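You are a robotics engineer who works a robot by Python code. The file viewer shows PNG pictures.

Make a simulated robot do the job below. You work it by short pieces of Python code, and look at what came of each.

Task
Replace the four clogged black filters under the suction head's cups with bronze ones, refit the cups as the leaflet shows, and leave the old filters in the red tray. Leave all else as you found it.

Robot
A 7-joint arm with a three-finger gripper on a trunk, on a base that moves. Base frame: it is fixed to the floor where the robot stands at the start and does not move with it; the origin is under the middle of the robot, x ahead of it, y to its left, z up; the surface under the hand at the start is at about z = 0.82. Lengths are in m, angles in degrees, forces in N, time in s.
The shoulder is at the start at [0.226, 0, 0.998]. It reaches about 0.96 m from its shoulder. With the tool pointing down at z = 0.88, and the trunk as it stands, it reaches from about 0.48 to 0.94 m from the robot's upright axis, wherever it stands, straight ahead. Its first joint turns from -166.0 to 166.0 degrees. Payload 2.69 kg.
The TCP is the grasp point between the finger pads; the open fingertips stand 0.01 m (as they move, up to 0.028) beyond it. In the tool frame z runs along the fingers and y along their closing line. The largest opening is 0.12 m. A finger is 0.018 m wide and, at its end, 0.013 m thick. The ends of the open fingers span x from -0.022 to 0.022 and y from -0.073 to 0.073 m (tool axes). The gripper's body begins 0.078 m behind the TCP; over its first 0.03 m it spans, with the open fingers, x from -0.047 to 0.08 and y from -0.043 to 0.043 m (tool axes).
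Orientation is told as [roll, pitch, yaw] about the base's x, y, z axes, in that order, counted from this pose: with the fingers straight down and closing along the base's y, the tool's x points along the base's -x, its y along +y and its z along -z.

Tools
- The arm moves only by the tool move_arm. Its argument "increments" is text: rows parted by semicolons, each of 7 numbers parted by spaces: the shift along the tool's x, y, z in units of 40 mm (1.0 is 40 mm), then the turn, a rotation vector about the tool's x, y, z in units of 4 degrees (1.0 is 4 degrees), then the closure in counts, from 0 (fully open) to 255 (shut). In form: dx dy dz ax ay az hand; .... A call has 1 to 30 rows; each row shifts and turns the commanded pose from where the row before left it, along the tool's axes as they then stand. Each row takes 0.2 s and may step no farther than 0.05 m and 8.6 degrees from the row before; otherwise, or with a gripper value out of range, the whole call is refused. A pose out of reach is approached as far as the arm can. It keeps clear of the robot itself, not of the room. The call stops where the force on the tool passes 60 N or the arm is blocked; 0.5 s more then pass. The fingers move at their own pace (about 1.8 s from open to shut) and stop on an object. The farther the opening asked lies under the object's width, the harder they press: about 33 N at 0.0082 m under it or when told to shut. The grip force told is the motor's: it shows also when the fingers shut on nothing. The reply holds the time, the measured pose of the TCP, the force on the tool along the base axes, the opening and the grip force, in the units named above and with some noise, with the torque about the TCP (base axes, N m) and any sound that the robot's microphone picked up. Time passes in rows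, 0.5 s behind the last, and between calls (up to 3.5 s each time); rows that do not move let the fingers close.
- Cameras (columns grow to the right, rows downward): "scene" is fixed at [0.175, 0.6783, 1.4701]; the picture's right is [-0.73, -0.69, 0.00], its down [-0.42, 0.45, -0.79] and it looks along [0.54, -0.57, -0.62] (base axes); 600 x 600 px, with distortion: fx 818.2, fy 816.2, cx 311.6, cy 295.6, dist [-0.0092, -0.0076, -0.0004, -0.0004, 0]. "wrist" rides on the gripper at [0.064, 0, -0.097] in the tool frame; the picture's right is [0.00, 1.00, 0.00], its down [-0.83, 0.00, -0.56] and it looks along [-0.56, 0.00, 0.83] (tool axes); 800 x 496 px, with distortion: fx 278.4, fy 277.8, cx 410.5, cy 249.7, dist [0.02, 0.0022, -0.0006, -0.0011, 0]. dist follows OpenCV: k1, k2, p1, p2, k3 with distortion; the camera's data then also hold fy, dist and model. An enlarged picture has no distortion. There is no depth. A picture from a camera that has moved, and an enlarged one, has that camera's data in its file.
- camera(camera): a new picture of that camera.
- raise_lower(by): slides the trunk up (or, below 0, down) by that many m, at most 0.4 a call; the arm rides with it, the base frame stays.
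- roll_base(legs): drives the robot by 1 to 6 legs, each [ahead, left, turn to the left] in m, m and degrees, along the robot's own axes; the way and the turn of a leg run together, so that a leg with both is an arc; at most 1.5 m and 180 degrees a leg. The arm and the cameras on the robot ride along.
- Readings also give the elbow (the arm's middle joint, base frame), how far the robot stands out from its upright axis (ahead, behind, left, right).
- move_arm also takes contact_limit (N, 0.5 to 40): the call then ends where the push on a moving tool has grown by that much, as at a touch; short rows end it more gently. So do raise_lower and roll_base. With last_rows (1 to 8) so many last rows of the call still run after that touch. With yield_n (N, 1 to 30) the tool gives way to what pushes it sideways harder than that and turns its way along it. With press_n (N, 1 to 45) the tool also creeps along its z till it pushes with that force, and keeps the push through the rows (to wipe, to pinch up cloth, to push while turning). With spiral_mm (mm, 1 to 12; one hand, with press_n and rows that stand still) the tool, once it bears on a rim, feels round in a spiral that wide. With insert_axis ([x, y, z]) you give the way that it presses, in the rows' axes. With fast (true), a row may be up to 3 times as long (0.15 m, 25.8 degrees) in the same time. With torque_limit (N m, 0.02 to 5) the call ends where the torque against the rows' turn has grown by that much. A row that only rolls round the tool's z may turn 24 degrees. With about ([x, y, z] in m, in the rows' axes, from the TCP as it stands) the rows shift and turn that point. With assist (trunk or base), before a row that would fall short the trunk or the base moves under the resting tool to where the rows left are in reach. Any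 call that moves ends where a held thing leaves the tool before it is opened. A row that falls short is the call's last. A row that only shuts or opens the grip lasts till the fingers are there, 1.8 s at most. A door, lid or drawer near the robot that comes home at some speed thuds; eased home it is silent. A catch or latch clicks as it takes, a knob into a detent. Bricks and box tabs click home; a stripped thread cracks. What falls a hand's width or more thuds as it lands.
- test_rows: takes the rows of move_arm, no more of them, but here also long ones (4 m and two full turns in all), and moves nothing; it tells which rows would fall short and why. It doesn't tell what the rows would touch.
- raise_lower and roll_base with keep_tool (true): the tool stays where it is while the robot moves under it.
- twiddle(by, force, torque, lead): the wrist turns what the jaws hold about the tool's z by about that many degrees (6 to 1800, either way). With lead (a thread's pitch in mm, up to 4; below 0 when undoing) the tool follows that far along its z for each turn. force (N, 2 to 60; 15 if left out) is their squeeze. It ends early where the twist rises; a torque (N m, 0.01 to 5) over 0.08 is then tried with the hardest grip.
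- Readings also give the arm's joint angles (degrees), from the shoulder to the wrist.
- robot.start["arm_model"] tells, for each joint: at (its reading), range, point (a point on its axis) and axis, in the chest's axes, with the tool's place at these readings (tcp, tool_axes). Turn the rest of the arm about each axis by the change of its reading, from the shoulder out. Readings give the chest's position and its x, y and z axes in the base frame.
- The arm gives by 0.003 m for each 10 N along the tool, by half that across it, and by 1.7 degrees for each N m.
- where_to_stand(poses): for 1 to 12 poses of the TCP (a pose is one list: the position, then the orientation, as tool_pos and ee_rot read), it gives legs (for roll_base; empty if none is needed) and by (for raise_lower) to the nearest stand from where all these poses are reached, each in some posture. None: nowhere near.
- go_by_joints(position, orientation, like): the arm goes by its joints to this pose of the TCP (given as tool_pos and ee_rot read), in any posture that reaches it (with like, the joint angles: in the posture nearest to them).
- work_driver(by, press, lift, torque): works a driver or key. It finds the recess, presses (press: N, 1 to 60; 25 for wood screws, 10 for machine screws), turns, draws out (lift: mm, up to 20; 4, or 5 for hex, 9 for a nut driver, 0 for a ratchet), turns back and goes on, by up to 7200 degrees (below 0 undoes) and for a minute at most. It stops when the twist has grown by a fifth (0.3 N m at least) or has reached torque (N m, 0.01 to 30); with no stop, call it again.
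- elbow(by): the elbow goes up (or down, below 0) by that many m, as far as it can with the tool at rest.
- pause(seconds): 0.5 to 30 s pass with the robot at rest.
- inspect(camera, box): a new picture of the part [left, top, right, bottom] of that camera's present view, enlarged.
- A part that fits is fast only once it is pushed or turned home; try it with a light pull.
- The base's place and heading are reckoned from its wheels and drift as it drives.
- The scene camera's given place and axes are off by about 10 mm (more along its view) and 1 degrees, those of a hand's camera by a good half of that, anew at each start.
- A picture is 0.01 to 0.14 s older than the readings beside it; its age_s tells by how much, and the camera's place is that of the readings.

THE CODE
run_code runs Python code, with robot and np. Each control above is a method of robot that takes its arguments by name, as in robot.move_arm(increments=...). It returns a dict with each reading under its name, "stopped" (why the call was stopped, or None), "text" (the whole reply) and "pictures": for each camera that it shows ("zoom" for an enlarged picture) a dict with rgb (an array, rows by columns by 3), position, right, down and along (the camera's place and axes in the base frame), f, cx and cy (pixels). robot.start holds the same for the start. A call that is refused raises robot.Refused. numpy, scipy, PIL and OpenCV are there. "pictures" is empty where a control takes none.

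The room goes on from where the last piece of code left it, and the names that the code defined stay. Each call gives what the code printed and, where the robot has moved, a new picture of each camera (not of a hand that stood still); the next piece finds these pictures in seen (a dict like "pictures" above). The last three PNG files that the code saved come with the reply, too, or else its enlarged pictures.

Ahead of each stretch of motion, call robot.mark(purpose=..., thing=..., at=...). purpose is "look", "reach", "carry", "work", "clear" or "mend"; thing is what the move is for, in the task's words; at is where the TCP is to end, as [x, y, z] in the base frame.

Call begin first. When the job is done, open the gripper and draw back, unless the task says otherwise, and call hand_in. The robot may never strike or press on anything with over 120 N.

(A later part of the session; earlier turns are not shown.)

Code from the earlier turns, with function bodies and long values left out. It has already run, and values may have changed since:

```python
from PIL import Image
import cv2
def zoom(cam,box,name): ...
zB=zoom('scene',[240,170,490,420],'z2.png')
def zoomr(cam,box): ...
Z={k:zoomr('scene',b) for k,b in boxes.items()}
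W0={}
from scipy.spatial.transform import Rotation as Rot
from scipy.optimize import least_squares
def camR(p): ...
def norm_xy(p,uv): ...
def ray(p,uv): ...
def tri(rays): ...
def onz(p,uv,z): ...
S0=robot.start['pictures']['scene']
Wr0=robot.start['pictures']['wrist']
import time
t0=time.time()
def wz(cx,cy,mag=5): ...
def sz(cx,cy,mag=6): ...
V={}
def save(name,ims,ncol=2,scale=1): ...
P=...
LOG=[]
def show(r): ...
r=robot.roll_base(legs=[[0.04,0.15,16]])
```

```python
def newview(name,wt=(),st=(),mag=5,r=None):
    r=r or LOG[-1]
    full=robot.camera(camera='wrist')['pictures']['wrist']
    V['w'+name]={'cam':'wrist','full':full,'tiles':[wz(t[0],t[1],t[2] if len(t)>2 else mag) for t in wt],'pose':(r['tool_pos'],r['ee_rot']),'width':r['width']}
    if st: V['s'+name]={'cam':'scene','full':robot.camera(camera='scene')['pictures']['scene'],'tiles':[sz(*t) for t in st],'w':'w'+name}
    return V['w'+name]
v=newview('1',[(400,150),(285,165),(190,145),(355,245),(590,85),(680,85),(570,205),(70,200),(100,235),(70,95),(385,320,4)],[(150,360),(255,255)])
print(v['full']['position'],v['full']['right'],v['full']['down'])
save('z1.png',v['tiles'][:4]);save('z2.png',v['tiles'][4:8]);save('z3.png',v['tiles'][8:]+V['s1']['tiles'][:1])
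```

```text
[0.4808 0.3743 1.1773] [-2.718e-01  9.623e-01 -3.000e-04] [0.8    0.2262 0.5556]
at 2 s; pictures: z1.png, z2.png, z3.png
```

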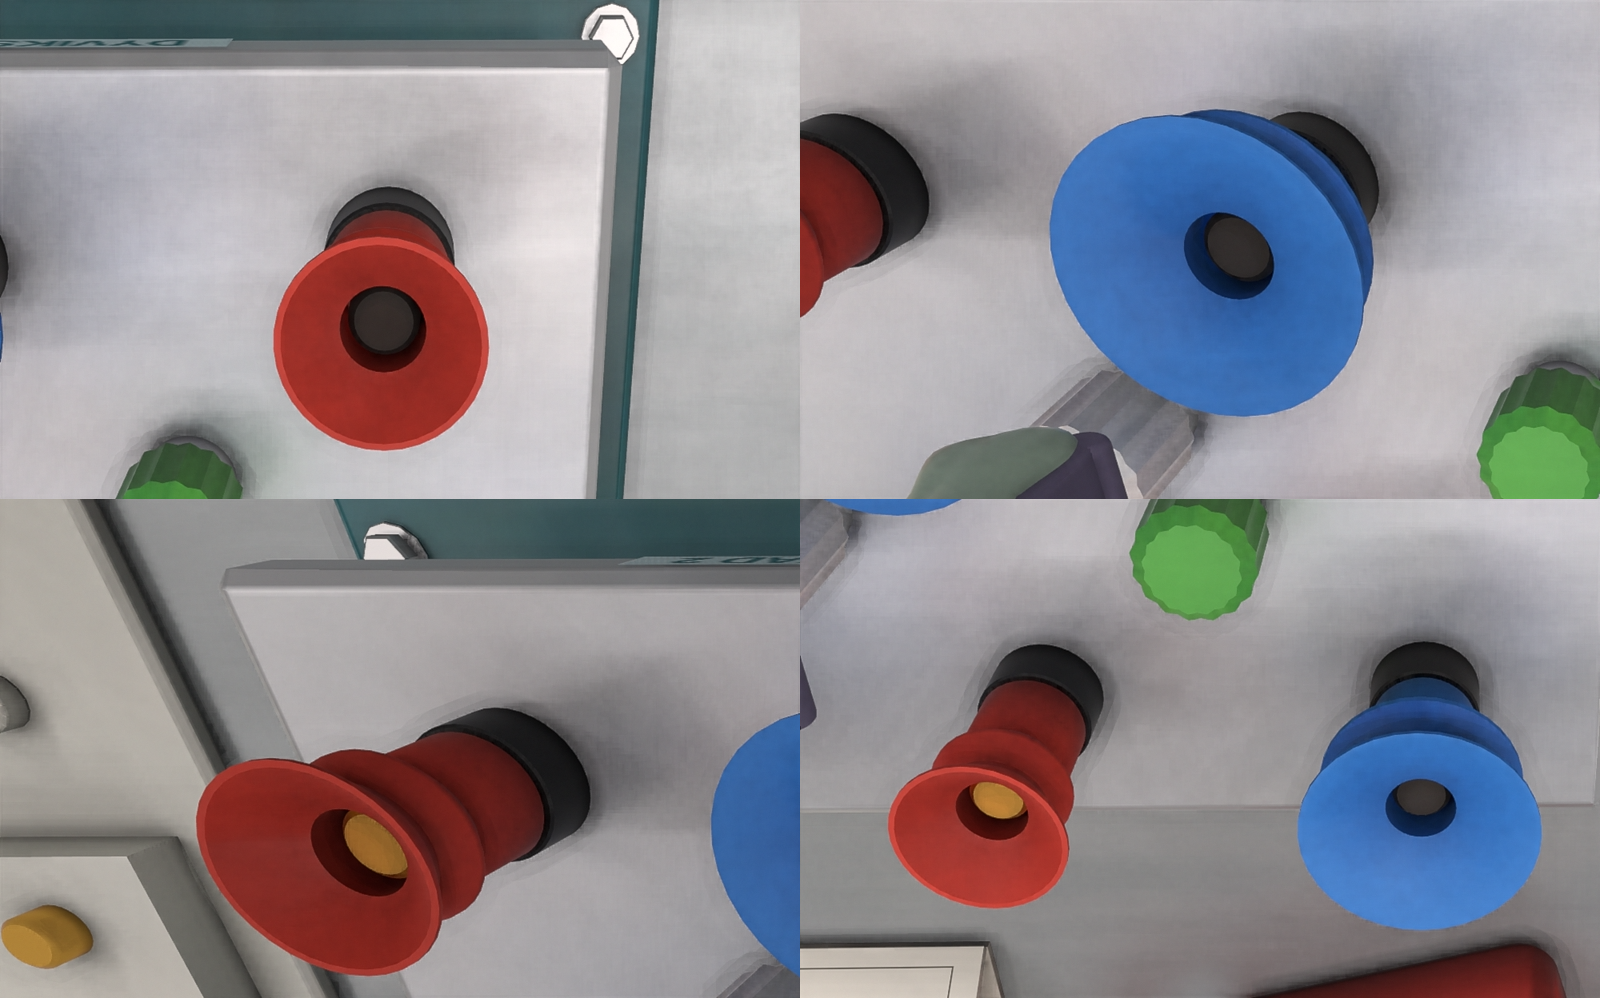

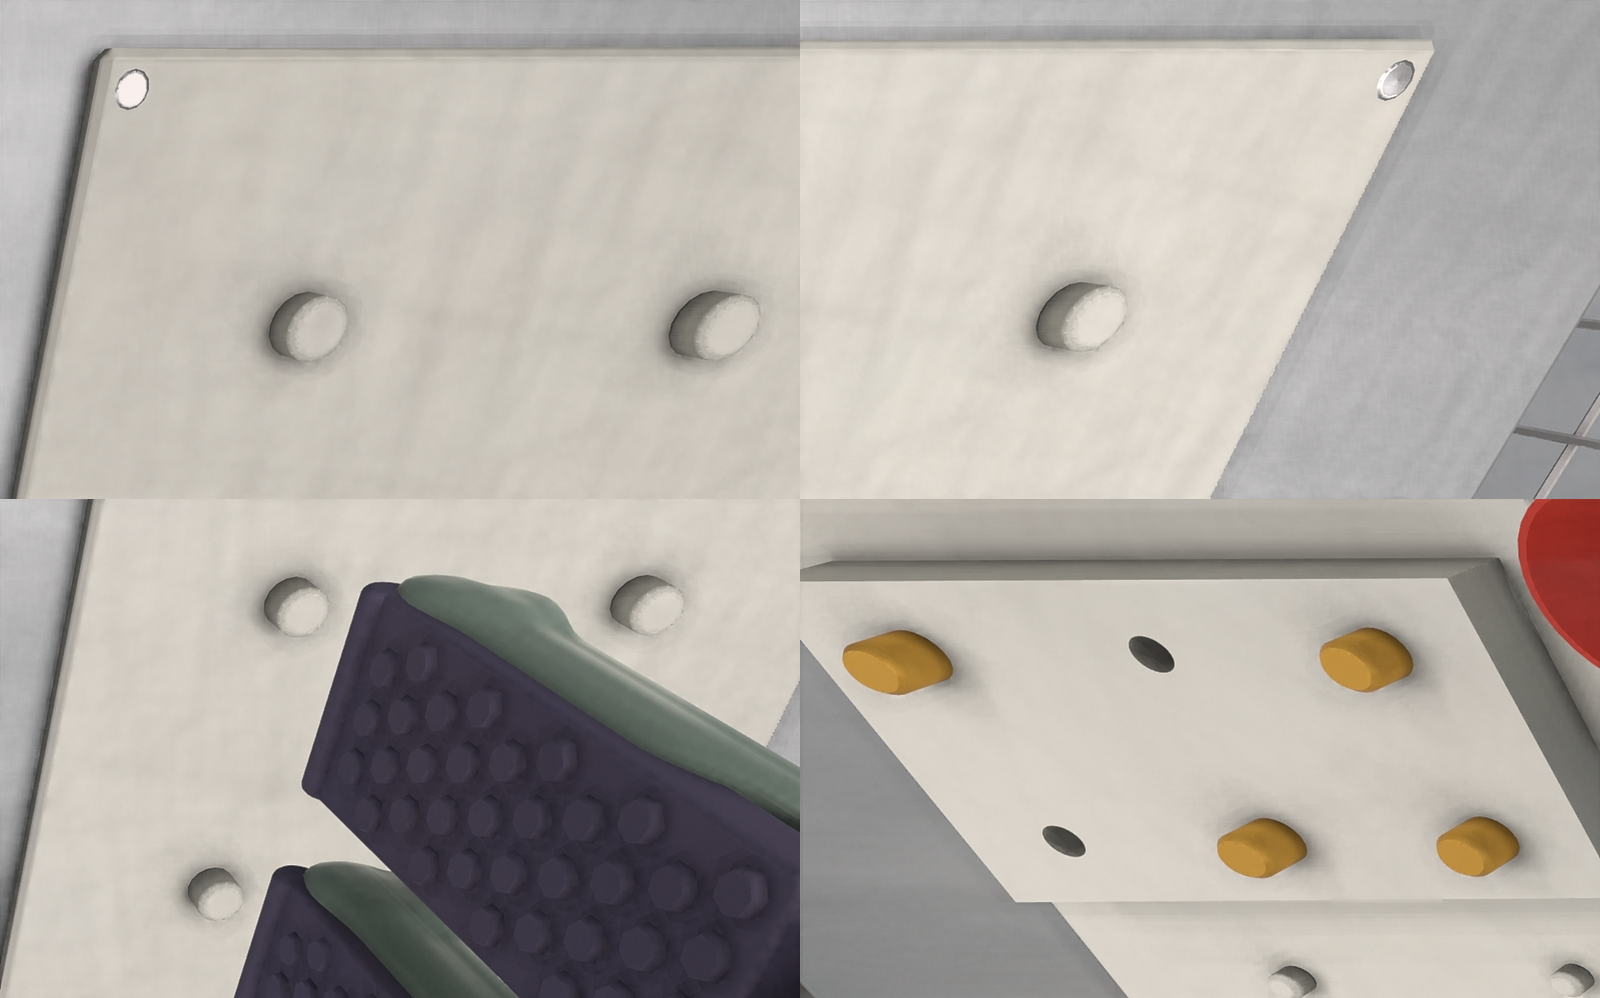

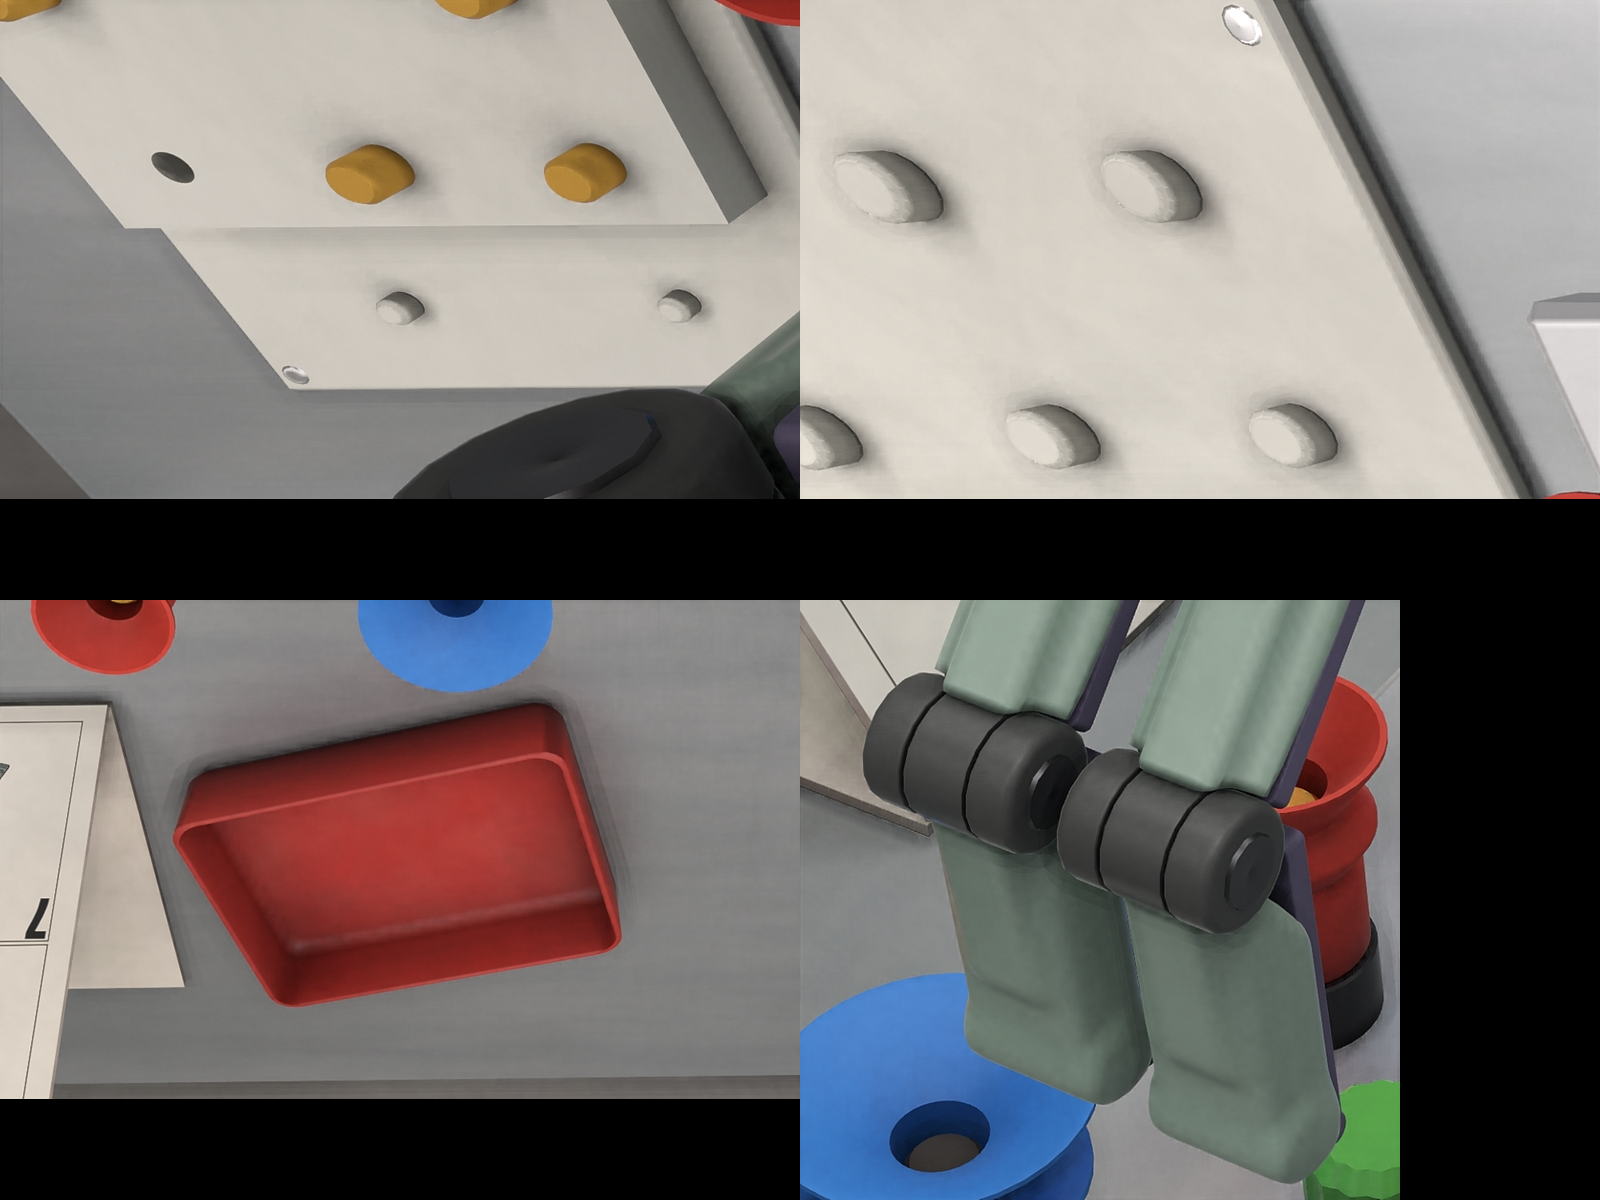

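```python
from scipy.ndimage import map_coordinates, gaussian_filter
def nxy(t,uv): return np.array([(uv[0]-t['cx'])/t['f'],(uv[1]-t['cy'])/t['f']])
picks=[('w1',0,'R3',(383,329)),('w1',1,'B3',(429,255)),('w1',2,'R2',(360,353)),('w1',3,'R1',(192,311)),('w1',3,'B2',(621,309)),
('w1',7,'h1',(351,155)),('w1',7,'h2',(263,342)),('w1',7,'cNL',(649,79)),('w1',7,'cFR',(215,403)),('w1',8,'cFL',(728,222)),('w1',8,'sBR',(295,374)),('w1',9,'sFL',(442,25)),
('w0',0,'sFR',(34,246)),('w0',0,'sFL',(708,35)),('w0',1,'h1',(369,140)),('w0',1,'h2',(260,316)),('w0',1,'sBR',(272,476)),('w0',1,'cNR',(83,155)),('w0',1,'cNL',(627,13)),('w0',1,'cFL',(702,261)),('w0',1,'cFR',(213,377)),
('w0',2,'R2',(532,387)),('w0',3,'B3',(404,284)),
('s0',0,'B1',(307,216)),('s0',1,'R1',(302,215)),('s0',2,'B2',(307,236)),('s0',3,'R2',(299,200)),('s0',4,'B3',(302,229)),('s0',5,'R3',(301,224)),
('s0',6,'h1',(457,337)),('s0',6,'h2',(361,146)),('s0',6,'sBR',(127,43)),('s0',6,'cFR',(338,72)),('s0',6,'cNL',(370,570))]
obs=[(v,n,nxy(V[v]['tiles'][i],uv),V[v]['tiles'][i]['f']) for v,i,n,uv in picks]
for n,uv in (('sFR',(545,247)),('sFL',(426,439)),('cNR',(356,178)),('cFL',(85,288))): obs.append(('s0',n,nxy(zB,uv),zB['f']))
obs.append(('w0','R3',nxy(W0['head'],(736,177)),W0['head']['f']))
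for v in V.values():
    v['R0']=camR(v['full']); v['t0']=np.array(v['full']['position']); v.setdefault('R',v['R0'].copy()); v.setdefault('t',v['t0'].copy())
names=sorted({o[1] for o in obs}-{'B1'})
def vray(v,n): d=V[v]['R']@np.r_[n,1]; return V[v]['t'],d/np.linalg.norm(d)
X0={n:tri([vray(o[0],o[2]) for o in obs if o[1]==n])[0] for n in names}
vs=['w0','w1','s0']
def unpack(x):
    P={v:(V[v]['R0']@Rot.from_rotvec(x[6*i:6*i+3]).as_matrix(),V[v]['t0']+V[v]['R0']@x[6*i+3:6*i+6]) for i,v in enumerate(vs)}
    X={n:x[18+3*i:21+3*i] for i,n in enumerate(names)}
    return P,X
def res(x):
    P,X=unpack(x);r=[]
    for v,n,m,f in obs:
        if n=='B1':continue
        c=P[v][0].T@(X[n]-P[v][1]); r+=list((c[:2]/c[2]-m)*f/1.0)
    for i,v in enumerate(vs):
        s=(0.012,0.006) if v[0]=='w' else (0.02,0.012)
        r+=list(x[6*i:6*i+3]/s[0])+list(x[6*i+3:6*i+6]/s[1])
    r+=list((x[0:3]-x[6:9])/0.005)+list((x[3:6]-x[9:12])/0.003)
    for g in (['R1','R2','R3'],['B2','B3'],['h1','h2','cNL','cNR','cFL','cFR'],['sFR','sFL','sBR']):
        zs=np.array([X[n][2] for n in g]); r+=list((zs-zs.mean())/0.0002)
    return np.array(r)
x0=np.r_[np.zeros(18),np.concatenate([X0[n] for n in names])]
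s=least_squares(res,x0,x_scale=0.001)
P,X=unpack(s.x)
print('rms',np.sqrt(np.mean(s.fun**2)))
for i,v in enumerate(vs): print(v,np.degrees(s.x[6*i:6*i+3]).round(2),(s.x[6*i+3:6*i+6]*1000).round(1)); V[v]['R'],V[v]['t']=P[v]
for n in names: print(n,X[n].round(4))
print(np.round(s.fun[:2*len(obs)-2],1))
for a,b in (('R3','B3'),('B3','R2'),('B2','R1'),('R3','B2'),('B3','R1')): d=X[a]-X[b];print(a,b,np.linalg.norm(d[:2]).round(4),np.degrees(np.arctan2(d[1],d[0])).round(2))
```

```text
rms 0.8659552664465517
w0 [0.57 0.11 0.47] [ 0.8  1.5 -0.7]
w1 [-0.06  0.63  0.48] [ 0.9 -1.   0.7]
s0 [-0.64  0.5  -0.51] [1.3 0.8 0.8]
B2 [0.6453 0.4127 0.936 ]
B3 [0.5778 0.3004 0.9359]
R1 [0.6693 0.3265 0.9361]
R2 [0.6015 0.2144 0.9361]
R3 [0.5532 0.3868 0.9361]
cFL [0.748  0.1207 0.8402]
cFR [ 0.7916 -0.0321  0.8404]
cNL [0.6663 0.0974 0.8402]
cNR [ 0.7099 -0.0558  0.8402]
h1 [0.7053 0.0253 0.8402]
h2 [ 0.7678 -0.0137  0.8402]
sBR [ 0.8511 -0.0239  0.8242]
sFL [0.5584 0.0748 0.8242]
sFR [ 0.6066 -0.095   0.8242]
[ 0.3 -0.1  0.5  1.5 -0.2 -2.2 -0.   0.5 -0.3 -0.4  0.2  0.5  0.2 -0.
 -1.4  0.6  1.3 -0.2 -0.5 -0.3 -0.6  0.3  0.3  0.1  0.1 -0.1 -0.1  0.
  0.2 -0.9  0.2 -0.1  0.1  1.1  0.2 -0.6 -0.1 -1.   0.6 -0.  -1.5 -0.8
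  0.9  4.9 -0.5 -2.5  0.2  0.3 -0.3  0.   1.4  2.1 -0.3 -1.1 -0.3 -0.5
  0.3 -0.7  0.2 -0.4  0.1  1.3 -0.  -0.7 -1.3  1.   0.  -0.6  0.8 -0.3
 -0.4 -1.4 -0.7 -0.7 -0.6 -1.6]
R3 B3 0.0898 105.92
B3 R2 0.0892 105.36
B2 R1 0.0895 105.57
R3 B2 0.0956 -164.25
B3 R1 0.0951 -164.08
at 2 s; pictures: none, as the robot has not moved
```

```python
PAR={}
def wpt(v,tile,uv,z):
    o,d=vray(v,nxy(V[v]['tiles'][tile],uv)); return o+d*(z-o[2])/d[2]
X['B1']=wpt('s0',0,(307,216),0.936)
CUPS=['R3','B3','R2','B2','R1','B1']
for k in CUPS:
    PAR[k+'x'],PAR[k+'y']=X[k][:2]; PAR['c'+k+'x'],PAR['c'+k+'y']=X[k][:2]
for k in ('h1','h2'): PAR[k+'x'],PAR[k+'y']=X[k][:2]
PAR.update(zhR=0.936,zhB=0.936,rh=0.007,zrR=0.947,zrB=0.946,rrR=0.017,rrB=0.0245,zpl=0.884,rcol=0.012,zblk=0.8402,rblk=0.0038,zbrd=0.8242,zbrd2=0.8242,rpeg=0.0058,rpeg2=0.0058,rfil=0.0056)
# quick geometry from hand picks
def ztri(v,tile,uv,xy):
    o,d=vray(v,nxy(V[v]['tiles'][tile],uv)); s=np.dot(np.array(xy)-o[:2],d[:2])/np.dot(d[:2],d[:2]); return (o+d*s)[2]
print('rimz',ztri('s0',5,(296,179),X['R3'][:2]),ztri('s0',4,(301,186),X['B3'][:2]),'plate',ztri('s0',5,(320,453),X['R3'][:2]),ztri('s0',4,(308,448),X['B3'][:2]))
pegpick={'P1':(4,(304,329)),'P2':(4,(708,329)),'P3':(6,(292,105)),'P4':(6,(641,104)),'P5':(6,(212,392))}
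for k,(t,uv) in pegpick.items():
    p=wpt('w1',t,uv,0.8242); PAR[k+'x'],PAR[k+'y']=p[:2]; print(k,p.round(4))
for k,uv in {'F1':(564,202),'F2':(345,472),'F3':(251,267),'F4':(132,403)}.items():
    p=wpt('s0',6,uv,0.8402); PAR[k+'x'],PAR[k+'y']=p[:2]; print(k,p.round(4))
for k,uv in {'Q1':(530,211),'Q2':(438,350),'Q3':(338,502),'Q4':(317,144),'Q5':(218,280),'Q6':(112,426)}.items():
    p=wpt('s0',7,uv,0.8242); PAR[k+'x'],PAR[k+'y']=p[:2]; print(k,p.round(4))
for uv in [(175,235),(560,155),(620,345),(285,405)]: print('tray',wpt('w1',10,uv,0.85).round(3))
```

```text
rimz 0.9454910420303481 0.94485358677118 plate 0.8850609622277302 0.8864650248986805
P1 [0.4663 0.5613 0.8242]
P2 [0.4418 0.649  0.8242]
P3 [0.5481 0.5838 0.8242]
P4 [0.5237 0.6712 0.8242]
P5 [0.6305 0.607  0.8242]
F1 [ 0.7208 -0.0287  0.8402]
F2 [0.6913 0.0768 0.8402]
F3 [0.7541 0.0377 0.8402]
F4 [0.7391 0.0906 0.8402]
Q1 [ 0.6244 -0.0551  0.8242]
Q2 [ 0.6098 -0.0028  0.8242]
Q3 [0.5949 0.0502 0.8242]
Q4 [ 0.6728 -0.0421  0.8242]
Q5 [0.6579 0.0108 0.8242]
Q6 [0.643  0.0636 0.8242]
tray [0.854 0.344 0.85 ]
tray [0.769 0.485 0.85 ]
tray [0.874 0.547 0.85 ]
tray [0.956 0.407 0.85 ]
at 2 s; pictures: none, as the robot has not moved
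```

```python
def lum(c): return c.mean(-1)
def isred(c): return (c[...,0]>1.8*c[...,1])&(c[...,0]>1.8*c[...,2])&(c[...,0]>30)
def isblue(c): return (c[...,2]>1.6*c[...,0])&(c[...,2]>1.25*c[...,1])&(c[...,2]>35)
def isgray(c): return (c.max(-1)-c.min(-1)<0.2*c.max(-1))&(c.mean(-1)>65)
def isdark(c): return (c.max(-1)<70)&(c.max(-1)-c.min(-1)<16)
def isgold(c): return (c[...,0]>1.15*c[...,1])&(c[...,1]>1.5*c[...,2])&(c[...,0]>70)
FEAT={}
def addf(n,keys,arc,val): FEAT[n]=dict(keys=keys,arc=arc,val=val)
for k in CUPS:
    c=k[0]; f=isred if c=='R' else isblue
    addf('hole'+k,(k+'x',k+'y','zh'+c,'rh'),('all',180),lambda i,o,f=f:f(o)&f(i)&(lum(i)<0.85*lum(o)))
    addf('rim'+k,(k+'x',k+'y','zr'+c,'rr'+c),('far',85),lambda i,o,f=f:f(i)&isgray(o))
    addf('col'+k,('c'+k+'x','c'+k+'y','zpl','rcol'),('near',80),lambda i,o:isdark(i)&isgray(o))
for k in ('h1','h2'): addf(k,(k+'x',k+'y','zblk','rblk'),('all',180),lambda i,o:isgray(o)&(lum(i)<0.7*lum(o)))
for k in ('P1','P2','P3','P4','P5'): addf(k,(k+'x',k+'y','zbrd2','rpeg2'),('near',70),lambda i,o:isgray(o)&isgray(i)&(lum(i)<0.93*lum(o)))
for k in ('Q1','Q2','Q3','Q4','Q5','Q6'): addf(k,(k+'x',k+'y','zbrd','rpeg'),('near',70),lambda i,o:isgray(o)&isgray(i)&(lum(i)<0.93*lum(o)))
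for k in ('F1','F2','F3','F4'): addf(k,(k+'x',k+'y','zblk','rfil'),('near',80),lambda i,o:isgray(o)&isgold(i))
PAR.update(zrR=0.9455,zrB=0.945,zpl=0.8855)
def proj(R,t,tile,Xs):
    c=(np.atleast_2d(Xs)-t)@R
    return np.c_[c[:,0]/c[:,2]*tile['f']+tile['cx'],c[:,1]/c[:,2]*tile['f']+tile['cy']],c[:,2]
def smooth(tile):
    if '_s' not in tile: tile['_s']=cv2.GaussianBlur(tile['rgb'].astype(np.float32),(0,0),0.8)
    return tile['_s']
def edge_search(tile,uv,nrm,w,val,gap=3):
    im=smooth(tile);H,Wd=im.shape[:2]
    s=np.arange(-w-gap,w+gap+0.01,0.5)
    pts=uv[:,None,:]+s[None,:,None]*nrm[:,None,:]
    ok=((pts[...,0]>1)&(pts[...,0]<Wd-2)&(pts[...,1]>1)&(pts[...,1]<H-2)).all(1)
    prof=cv2.remap(im,pts[...,0].astype(np.float32),pts[...,1].astype(np.float32),cv2.INTER_LINEAR)
    g=np.zeros(prof.shape[:2]); g[:,1:-1]=np.linalg.norm(prof[:,2:]-prof[:,:-2],axis=2)
    G=int(gap*2); good=np.zeros(g.shape,bool); good[:,G:-G]=val(prof[:,:-2*G],prof[:,2*G:])
    pk=np.zeros(g.shape,bool); pk[:,1:-1]=(g[:,1:-1]>=g[:,:-2])&(g[:,1:-1]>=g[:,2:])
    sc=g*good*pk; j=sc.argmax(1); a=np.arange(len(uv)); ok&=sc[a,j]>4
    j=np.clip(j,1,len(s)-2); den=g[a,j-1]-2*g[a,j]+g[a,j+1]
    off=s[j]+0.5*np.where(den<0,0.5*(g[a,j-1]-g[a,j+1])/np.where(den<0,den,-1),0)
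    return uv+off[:,None]*nrm,ok
def extract(vn,wmm=1.5,feats=None,N=48):
    v=V[vn];out=[]
    for n in (feats or FEAT):
        F=FEAT[n]
        if n in v.get('skip',()): continue
        x,y,z,r=[PAR[k] for k in F['keys']]
        a0=np.arctan2(v['t'][1]-y,v['t'][0]-x)+(np.pi if F['arc'][0]=='far' else 0)
        th=a0+np.radians(np.linspace(-F['arc'][1],F['arc'][1],N,endpoint=False))
        U=np.c_[np.cos(th),np.sin(th),0*th]; best=None
        for ti,tile in enumerate(v['tiles']):
            uv,d=proj(v['R'],v['t'],tile,np.array([x,y,z])+r*U)
            H,Wd=tile['rgb'].shape[:2]
            if d.min()<0.02 or not ((uv[:,0]>0)&(uv[:,0]<Wd)&(uv[:,1]>0)&(uv[:,1]<H)).any(): continue
            u2,_=proj(v['R'],v['t'],tile,np.array([x,y,z])+r*np.c_[np.cos(th+.01),np.sin(th+.01),0*th])
            u3,_=proj(v['R'],v['t'],tile,np.array([x,y,z])+r*1.01*U)
            tg=u2-uv;nr=np.c_[tg[:,1],-tg[:,0]];nr/=np.linalg.norm(nr,axis=1)[:,None]
            nr*=np.sign(((u3-uv)*nr).sum(1))[:,None]
            w=max(2,round(wmm*1e-3*tile['f']/d.mean()))
            e,ok=edge_search(tile,uv,nr,w,F['val'])
            if ok.sum()>=10 and (best is None or ok.sum()>len(best['U'])): best=dict(v=vn,ti=ti,n=n,U=U[ok],e=e[ok],nr=nr[ok])
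        if best: out.append(best)
    v['E']=out
    return out
def eres(E,R,t,par):
    x,y,z,r=[par[k] for k in FEAT[E['n']]['keys']]
    uv,_=proj(R,t,V[E['v']]['tiles'][E['ti']],np.array([x,y,z])+r*E['U'])
    return ((E['e']-uv)*E['nr']).sum(1)
def overlay(vn,ti):
    v=V[vn];im=v['tiles'][ti]['rgb'].copy()
    for E in v['E']:
        if E['ti']!=ti: continue
        x,y,z,r=[PAR[k] for k in FEAT[E['n']]['keys']]
        th=np.linspace(0,2*np.pi,60);uv,_=proj(v['R'],v['t'],v['tiles'][ti],np.c_[x+r*np.cos(th),y+r*np.sin(th),z+0*th])
        for p in uv: cv2.circle(im,(int(round(p[0])),int(round(p[1]))),1,(255,255,0),-1)
        for p in E['e']: cv2.circle(im,(int(round(p[0])),int(round(p[1]))),1,(0,255,0),-1)
    return im
from scipy.sparse import lil_matrix
def BA(vs,free=None,extra=None,fixv=(),verbose=True):
    Es=[E for v in vs for E in V[v]['E']]
    keys=sorted({k for E in Es for k in FEAT[E['n']]['keys']}) if free is None else list(free)
    mv=[v for v in vs if v not in fixv]
    p0=np.array([PAR[k] for k in keys])
    def un(x):
        P={v:(V[v]['R'],V[v]['t']) for v in fixv}
        P.update({v:(V[v]['R']@Rot.from_rotvec(x[6*i:6*i+3]).as_matrix(),V[v]['t']+x[6*i+3:6*i+6]) for i,v in enumerate(mv)})
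        par=dict(PAR);par.update(zip(keys,p0+x[6*len(mv):]));return P,par
    def f(x):
        P,par=un(x)
        r=[eres(E,*P[E['v']],par) for E in Es]
        r=[np.sign(q)*np.sqrt(2*0.49*np.log1p(q*q/(2*0.49))*2) for q in r]
        pr=[x[6*len(mv):]/0.01]
        for v in mv:
            s=(0.012,0.006) if v[0]=='w' else (0.02,0.012)
            pr+= [Rot.from_matrix(V[v]['R0'].T@P[v][0]).as_rotvec()/s[0],(P[v][1]-V[v]['t0'])/s[1]]
        if extra: pr.append(extra(P,par))
        return np.concatenate(r+pr)
    s=least_squares(f,np.zeros(6*len(mv)+len(keys)),x_scale=0.001,max_nfev=30)
    P,par=un(s.x);PAR.update(par)
    for v in mv: V[v]['R'],V[v]['t']=P[v]
    if verbose:
        for v in vs: print(v,' '.join(f"{E['n']}:{len(E['U'])}/{np.median(np.abs(eres(E,*P[v],par))):.2f}" for E in V[v]['E']))
    return s
def ex0(P,par): return np.array([(par['zbrd']-par['zbrd2'])/0.0001]+[(par[k+a]-par['c'+k+a])/0.001 for k in CUPS for a in 'xy'])
for wmm in (2.5,1.5,0.8):
    for v in vs: extract(v,wmm)
    s=BA(vs,extra=ex0,verbose=wmm<1)
print({k:round(v,4) for k,v in PAR.items()})
save('z1.png',[overlay('w1',i) for i in (0,1,3,4)]);save('z2.png',[overlay('s0',i) for i in (4,5,6,7)])
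```

```text
w0 holeR3:32/0.11 colR3:47/0.07 holeB3:33/0.07 rimB3:32/0.12 colB3:48/0.05 holeR2:33/0.09 rimR2:17/0.04 colR2:48/0.04 colB2:27/0.07 holeB1:16/0.08 rimB1:23/0.08 colB1:48/0.07 h1:48/0.05 h2:48/0.09 Q1:48/0.08 Q2:48/0.10 Q3:45/0.10 Q4:48/0.06 Q5:48/0.08 Q6:48/0.10 F1:48/0.08 F2:48/0.07 F3:48/0.07 F4:48/0.07
w1 holeR3:30/0.04 rimR3:48/0.09 colR3:45/0.09 holeB3:31/0.06 rimB3:48/0.16 colB3:47/0.08 holeR2:35/0.05 rimR2:47/0.09 colR2:48/0.07 holeB2:31/0.16 rimB2:48/0.09 colB2:48/0.08 holeR1:35/0.08 rimR1:48/0.06 colR1:48/0.15 h1:48/0.06 h2:48/0.05 P1:48/0.14 P2:48/0.14 P3:48/0.11 P4:48/0.09 P5:48/0.07 Q2:48/0.14 Q3:48/0.13 Q4:48/0.12 Q5:48/0.11 Q6:48/0.11 F1:48/0.07 F2:48/0.06 F3:48/0.05 F4:48/0.06
s0 holeR3:40/0.18 rimR3:29/0.13 colR3:48/0.09 holeB3:34/0.06 rimB3:48/0.13 colB3:48/0.07 holeR2:35/0.07 rimR2:48/0.10 colR2:48/0.08 holeB2:35/0.08 rimB2:48/0.15 colB2:48/0.08 holeR1:35/0.10 rimR1:48/0.06 colR1:48/0.12 holeB1:36/0.06 rimB1:48/0.08 colB1:42/0.17 h1:48/0.07 h2:48/0.07 Q1:48/0.09 Q2:48/0.09 Q3:48/0.10 Q4:48/0.07 Q5:48/0.10 Q6:48/0.12 F1:48/0.06 F2:48/0.07 F3:48/0.07 F4:48/0.06
{'R3x': np.float64(0.5542), 'R3y': np.float64(0.3869), 'cR3x': np.float64(0.5543), 'cR3y': np.float64(0.3869), 'B3x': np.float64(0.5789), 'B3y': np.float64(0.3005), 'cB3x': np.float64(0.5789), 'cB3y': np.float64(0.3005), 'R2x': np.float64(0.6035), 'R2y': np.float64(0.2142), 'cR2x': np.float64(0.6035), 'cR2y': np.float64(0.2142), 'B2x': np.float64(0.6463), 'B2y': np.float64(0.4131), 'cB2x': np.float64(0.6463), 'cB2y': np.float64(0.4131), 'R1x': np.float64(0.6709), 'R1y': np.float64(0.3268), 'cR1x': np.float64(0.6709), 'cR1y': np.float64(0.3268), 'B1x': np.float64(0.6956), 'B1y': np.float64(0.2405), 'cB1x': np.float64(0.6956), 'cB1y': np.float64(0.2405), 'h1x': np.float64(0.707), 'h1y':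 np.float64(0.0259), 'h2x': np.float64(0.77), 'h2y': np.float64(-0.0131), 'zhR': np.float64(0.9365), 'zhB': np.float64(0.9365), 'rh': np.float64(0.0074), 'zrR': np.float64(0.9464), 'zrB': np.float64(0.9464), 'rrR': np.float64(0.0179), 'rrB': np.float64(0.0249), 'zpl': np.float64(0.8873), 'rcol': np.float64(0.0129), 'zblk': np.float64(0.8414), 'rblk': np.float64(0.0045), 'zbrd': np.float64(0.8255), 'zbrd2': np.float64(0.8255), 'rpeg': np.float64(0.0064), 'rpeg2': np.float64(0.0064), 'rfil': np.float64(0.0063), 'P1x': np.float64(0.4667), 'P1y': np.float64(0.5589), 'P2x': np.float64(0.4421), 'P2y': np.float64(0.6452), 'P3x': np.float64(0.5483), 'P3y': np.float64(0.5822), 'P4x': np.float64(0.5236), 'P4y': np.float64(0.6685), 'P5x': np.float64(0.6297), 'P5y': np.float64(0.6054), 'F1x': np.float64(0.7221), 'F1y': np.float64(-0.0268), 'F2x': np.float64(0.692), 'F2y': np.float64(0.0787), 'F3x': np.float64(0.755), 'F3y': np.float64(0.0396), 'F4x': np.float64(0.7399), 'F4y': np.float64(0.0923), 'Q1x': np.float64(0.6262), 'Q1y': np.float64(-0.0541), 'Q2x': np.float64(0.6111), 'Q2y': np.float64(-0.0014), 'Q3x': np.float64(0.5961), 'Q3y': np.float64(0.0513), 'Q4x': np.float64(0.6741), 'Q4y': np.float64(-0.0405), 'Q5x': np.float64(0.659), 'Q5y': np.float64(0.0123), 'Q6x': np.float64(0.644), 'Q6y': np.float64(0.065)}
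at 2 s; pictures: z1.png, z2.png
```

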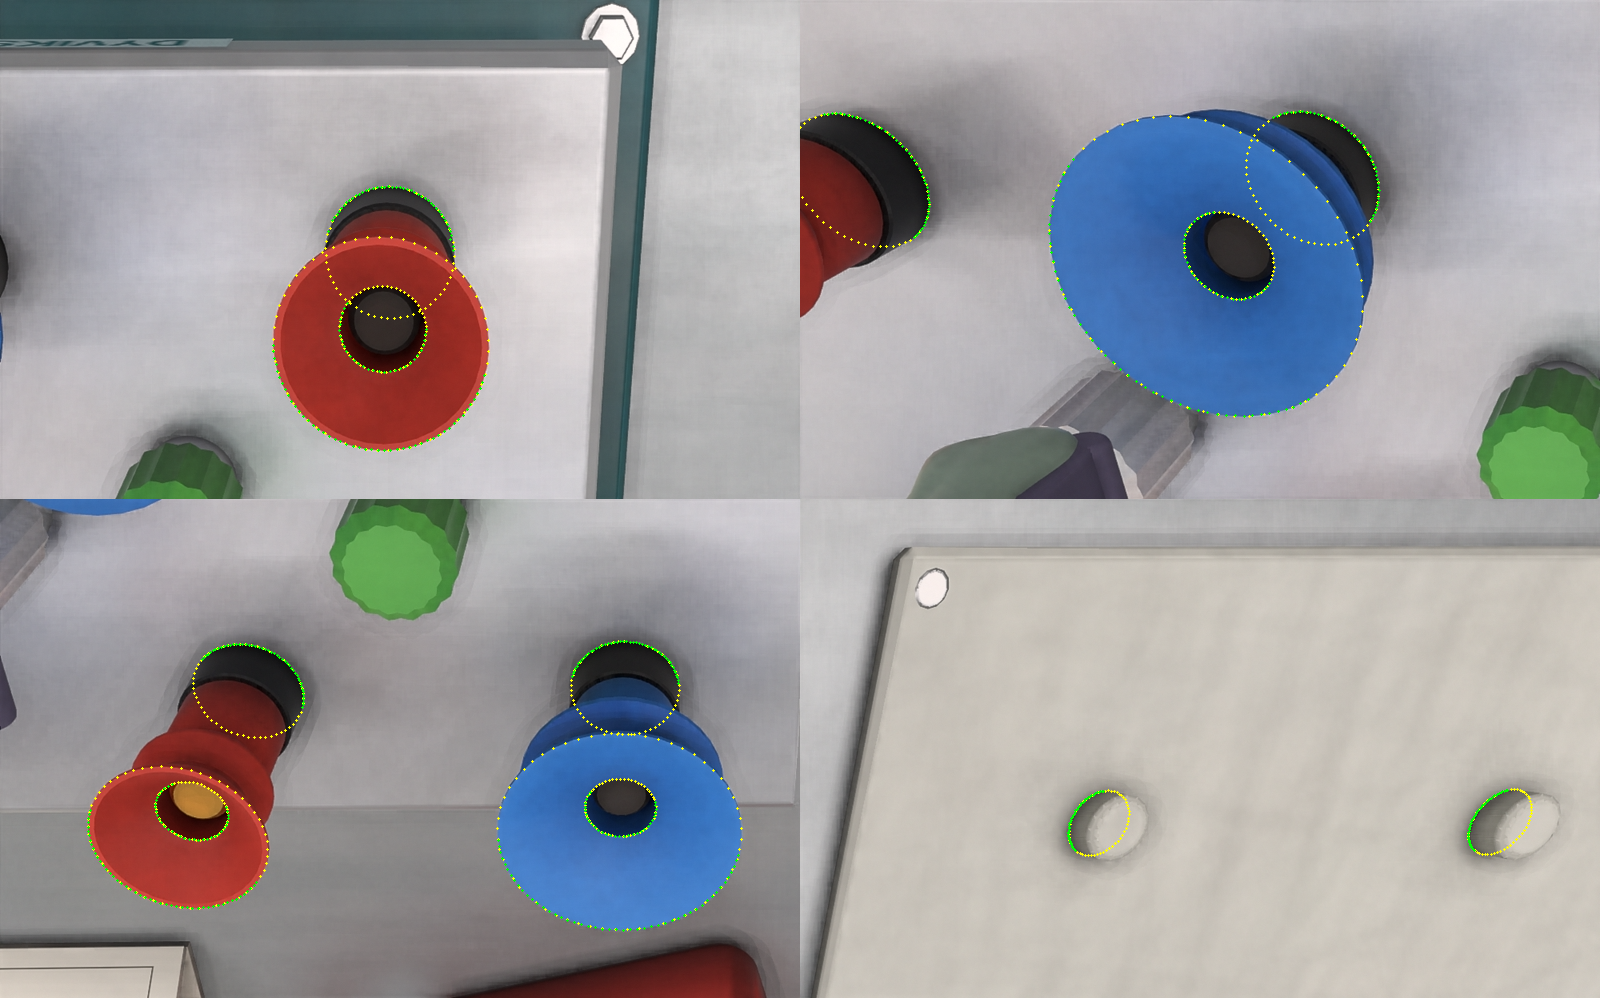

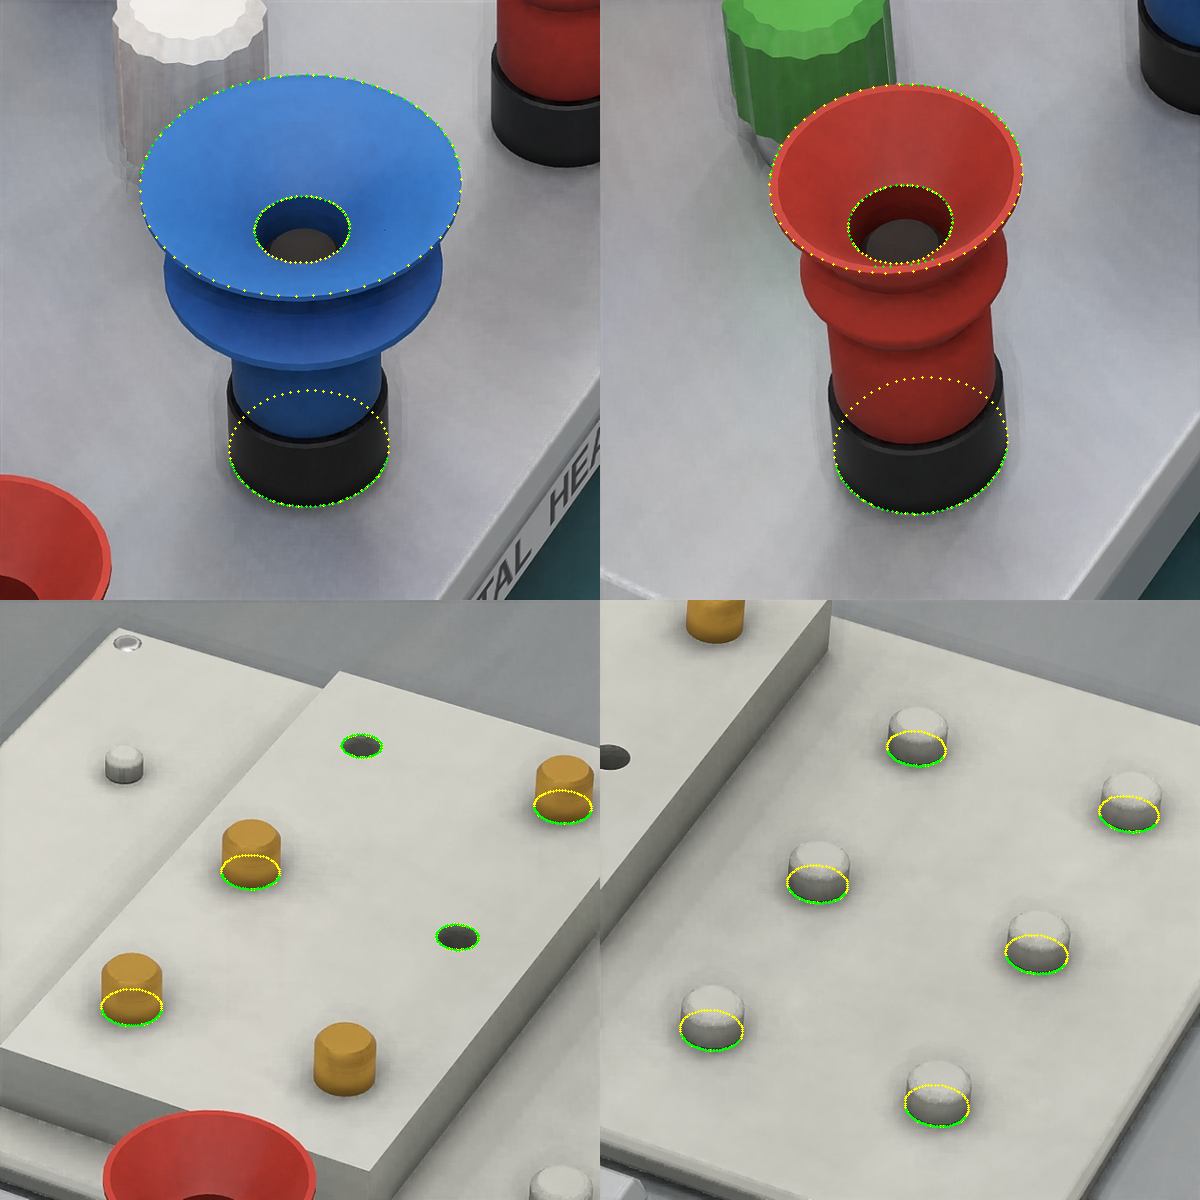

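```python
def ex0(P,par):
    d=np.hypot(par['cR3x']-par['cR2x'],par['cR3y']-par['cR2y'])
    return np.array([(par['zbrd']-par['zbrd2'])/0.0001,(d-0.18)/0.00002]+[(par[k+a]-par['c'+k+a])/0.001 for k in CUPS for a in 'xy'])
s=BA(vs,extra=ex0,verbose=False)
PAR={k:float(v) for k,v in PAR.items()}
print({k:round(v,4) for k,v in PAR.items() if k[0] in 'zr'})
for v in vs: print(v,np.degrees(Rot.from_matrix(V[v]['R0'].T@V[v]['R']).as_rotvec()).round(2),((V[v]['t']-V[v]['t0'])*1000).round(1))
FT=[wz(230,245),wz(140,300),wz(590,215),wz(570,275),wz(700,255)]
V['w1']['fingers']=FT
save('z1.png',FT[:4]); save('z2.png',[FT[4],V['s1']['tiles'][1]])
```

```text
{'zhR': 0.9364, 'zhB': 0.9364, 'rh': 0.0075, 'zrR': 0.9464, 'zrB': 0.9464, 'rrR': 0.0179, 'rrB': 0.0249, 'zpl': 0.8871, 'rcol': 0.0129, 'zblk': 0.8411, 'rblk': 0.0045, 'zbrd': 0.8252, 'zbrd2': 0.8252, 'rpeg': 0.0064, 'rpeg2': 0.0064, 'rfil': 0.0064}
w0 [-0.15  0.46  0.57] [-1.5 -1.4  0.4]
w1 [-0.24  0.65  0.31] [-0.7  1.2 -0.4]
s0 [-0.61  0.33 -0.66] [-3.1 -0.2  2. ]
at 2 s; pictures: z1.png, z2.png
```

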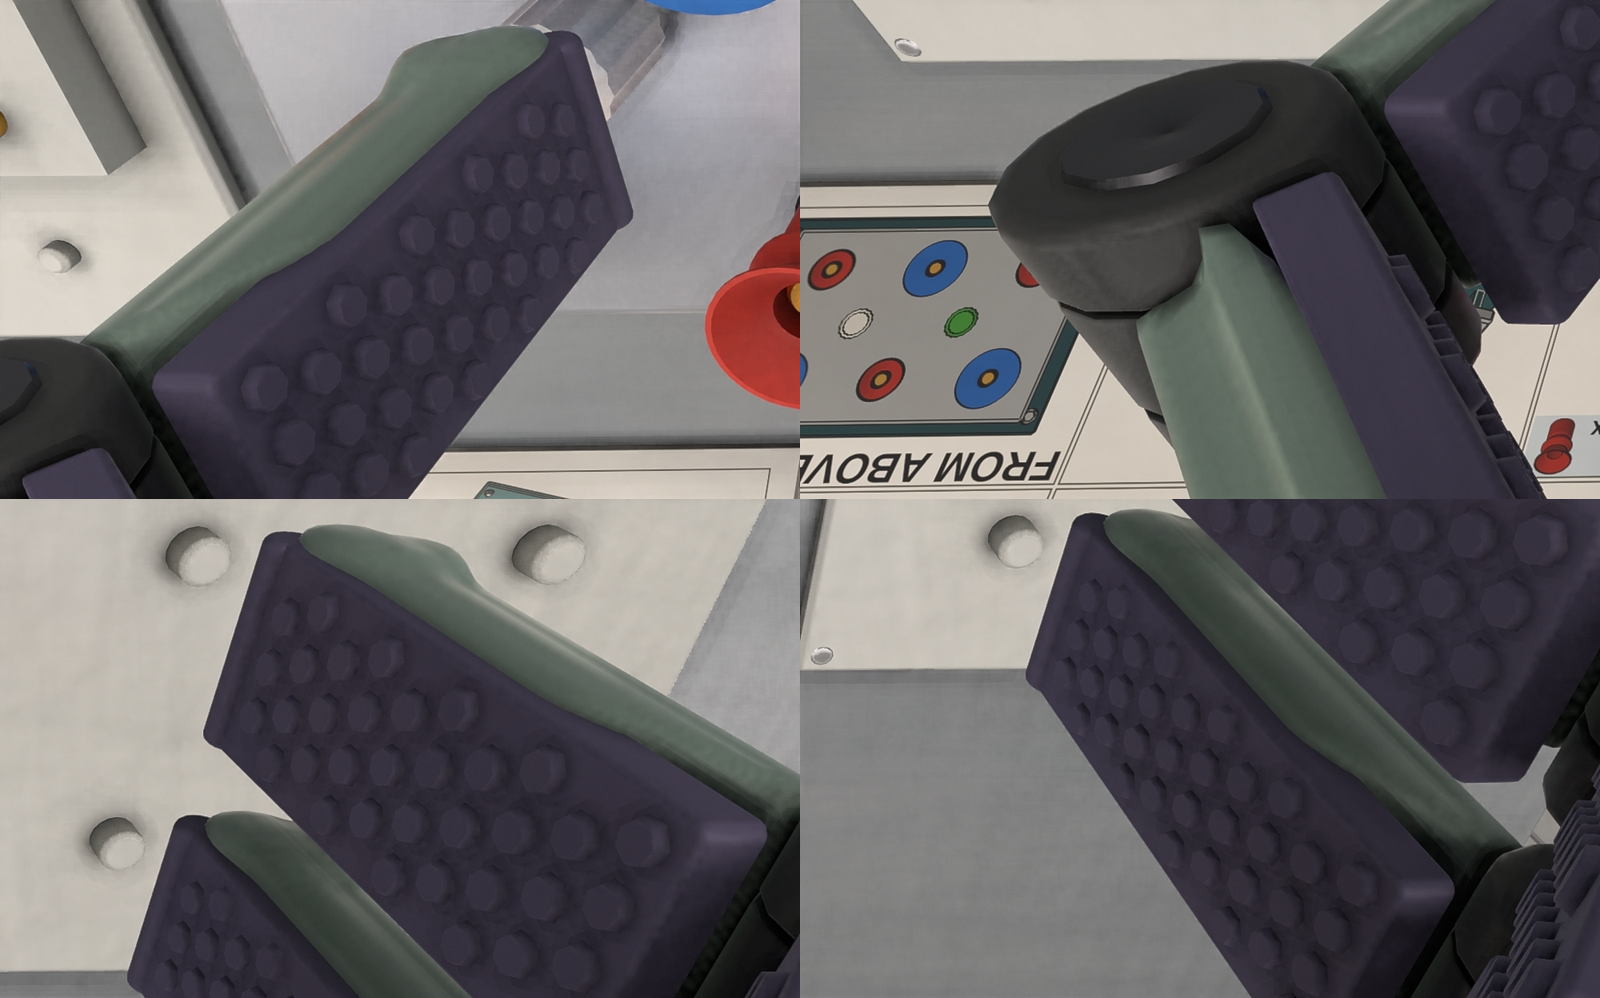

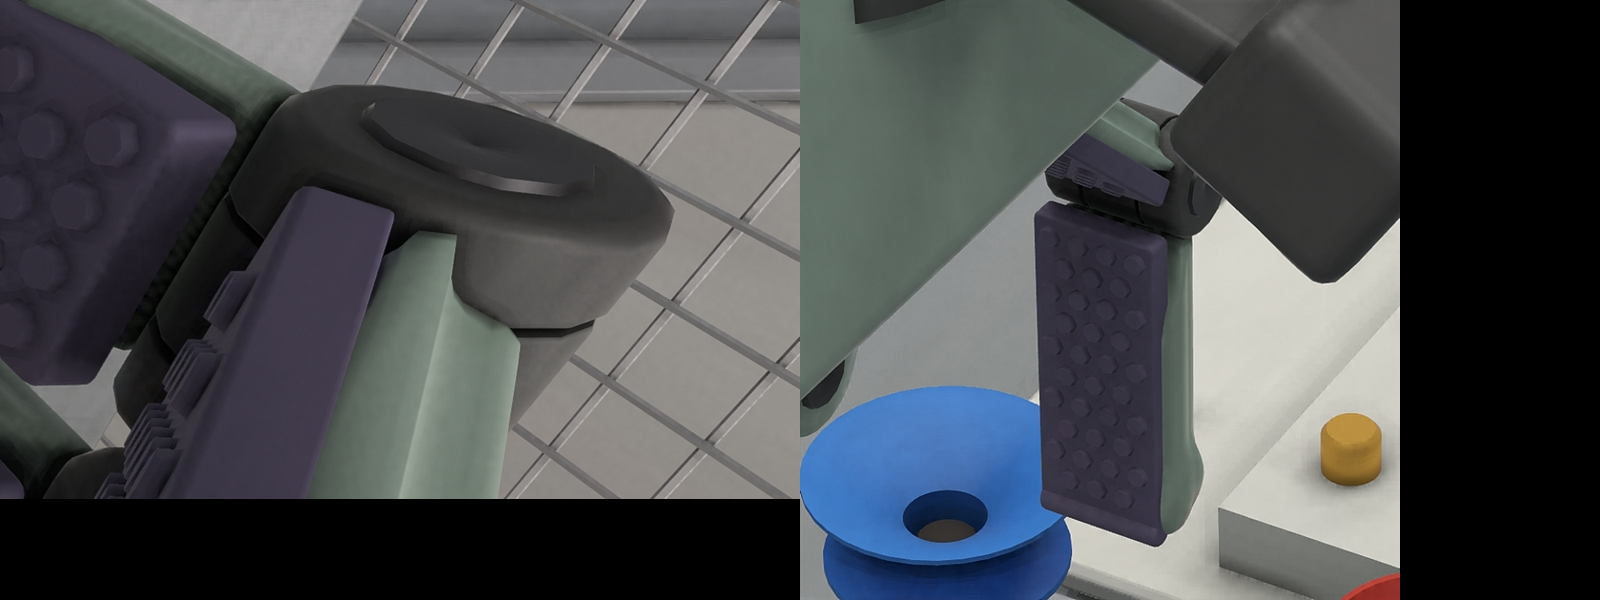

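```python
R_BASE=np.diag([-1.,1,-1])
def Rtool(rpy): return Rot.from_euler('xyz',rpy,degrees=True).as_matrix()@R_BASE
def rpy_of(R): return Rot.from_matrix(R@R_BASE.T).as_euler('xyz',degrees=True)
Rs,ts=V['s0']['R'],V['s0']['t']
def sray(tile,uv): d=Rs@np.r_[nxy(tile,uv),1]; return ts,d/np.linalg.norm(d)
# rotation of the mount from level bench and tool readings
XRs=[Rtool(V[v]['pose'][1]).T@V[v]['R'] for v in('w0','w1')]
XR=Rot.from_matrix(np.array(XRs)).mean().as_matrix()
print(XR.round(4), np.degrees(Rot.from_matrix(XRs[0].T@XRs[1]).as_rotvec()).round(2))
def tp(wv,wt,wuv,st,suv):
    Xw,e=tri([vray(wv,nxy(wt,wuv)),sray(st,suv)])
    c=V[wv]['R'].T@(Xw-V[wv]['t'])
    print((XR@c*1000).round(1),np.round(e[0]*2000,2)); return c
print('relative to camera, tool axes (mm)')
tn=tp('w1',FT[0],(578,35),V['s1']['tiles'][1],(360,543))
tf=tp('w1',FT[0],(631,218),V['s1']['tiles'][1],(243,505))
tn0=tp('w0',FT[0],(578,35),V['s0']['fingers'][1],(309,499))
tf0=tp('w0',FT[0],(631,218),V['s0']['fingers'][1],(222,464))
k1=tp('w0',FT[1],(366,131),V['s0']['fingers'][1],(401,203))
k2=tp('w0',FT[4],(478,140),V['s0']['fingers'][0],(407,243))
k2b=tp('w1',FT[4],(478,140),V['s1']['tiles'][0],(451,270))
tips=[(FT[0],(578,35),1,0,-1),(FT[0],(631,218),-1,0,-1),(FT[2],(266,36),1,1,1),(FT[2],(205,241),-1,1,1),(FT[3],(277,19),1,-1,1),(FT[3],(227,181),-1,-1,1)]
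def f(x):
    R=Rot.from_rotvec(x[:3]).as_matrix()@XR; t=x[3:6]; r=[]
    for tile,uv,sx,fi,sy in tips:
        Pt=np.array([fi*x[7]+sx*x[6],sy*0.060,0.010]); r+=list(proj(R,t,tile,Pt)[0][0]-uv)
    r=list(np.array(r)/2)
    K1=R@k1+t;K2=R@((k2+k2b)/2)+t
    r+=[(K1[1]+K2[1])/0.0003,(K1[2]-K2[2])/0.0003,(K2[0]-K1[0]-x[7])/0.0003,x[0]/0.002,x[1]/0.002,(x[7]-0.013)/0.0005]
    return np.array(r)
s=least_squares(f,[0,0,0,0.064,0,-0.097,0.0085,0.013],x_scale=0.001)
print(np.degrees(s.x[:3]).round(2),(s.x[3:]*1000).round(2),s.fun.round(1))
XR=Rot.from_rotvec(s.x[:3]).as_matrix()@XR; Xt=s.x[3:6].copy()
for c in (tn,tf,tn0,tf0,k1,k2,k2b): print(((XR@c+Xt)*1000).round(1))
def toolpose(v):
    R=V[v]['R']@XR.T; return V[v]['t']-R@Xt,R
for v in('w0','w1'):
    p,R=toolpose(v); print(v,p.round(4),rpy_of(R).round(2),V[v]['pose'])
```

```text
[[ 0.0021 -0.8291 -0.5592]
 [ 0.9999 -0.0056  0.0122]
 [-0.0132 -0.5591  0.829 ]] [-0.19  0.08 -0.33]
relative to camera, tool axes (mm)
[-48.4 -58.1 108.5] 0.65
[-66.7 -58.7 109.4] 0.54
[-48.7 -58.5 109.2] 0.72
[-66.8 -58.9 109.6] 0.75
[-47.7 -71.7  59.2] 0.38
[-34.9  74.6  58.6] 0.13
[-35.1  74.8  58.7] 0.08
[ 0.18  0.02 -0.16] [ 57.98  -1.51 -98.62   8.92  12.92] [-0.8  0.4  0.5  0.3  0.8 -0.  -0.7 -0.5 -0.1  0.1 -0.4 -0.4 -0.5  0.5
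  0.6  1.6  0.2 -0.2]
[  9.5 -59.8   9.7]
[ -8.9 -60.4  10.6]
[  9.2 -60.2  10.4]
[ -8.9 -60.5  10.8]
[ 10.1 -73.3 -39.6]
[ 23.3  73.  -39.8]
[ 23.1  73.2 -39.7]
w0 [0.56   0.0879 1.0784] [ 0.14 -0.02 -0.22] ([0.5661, 0.088, 1.0799], [-0.1, -0.1, 0.1])
w1 [0.5355 0.3928 1.0783] [ 0.12 -0.02 15.6 ] ([0.5421, 0.39, 1.0785], [0.0, 0.1, 15.6])
at 2 s; pictures: none, as the robot has not moved
```

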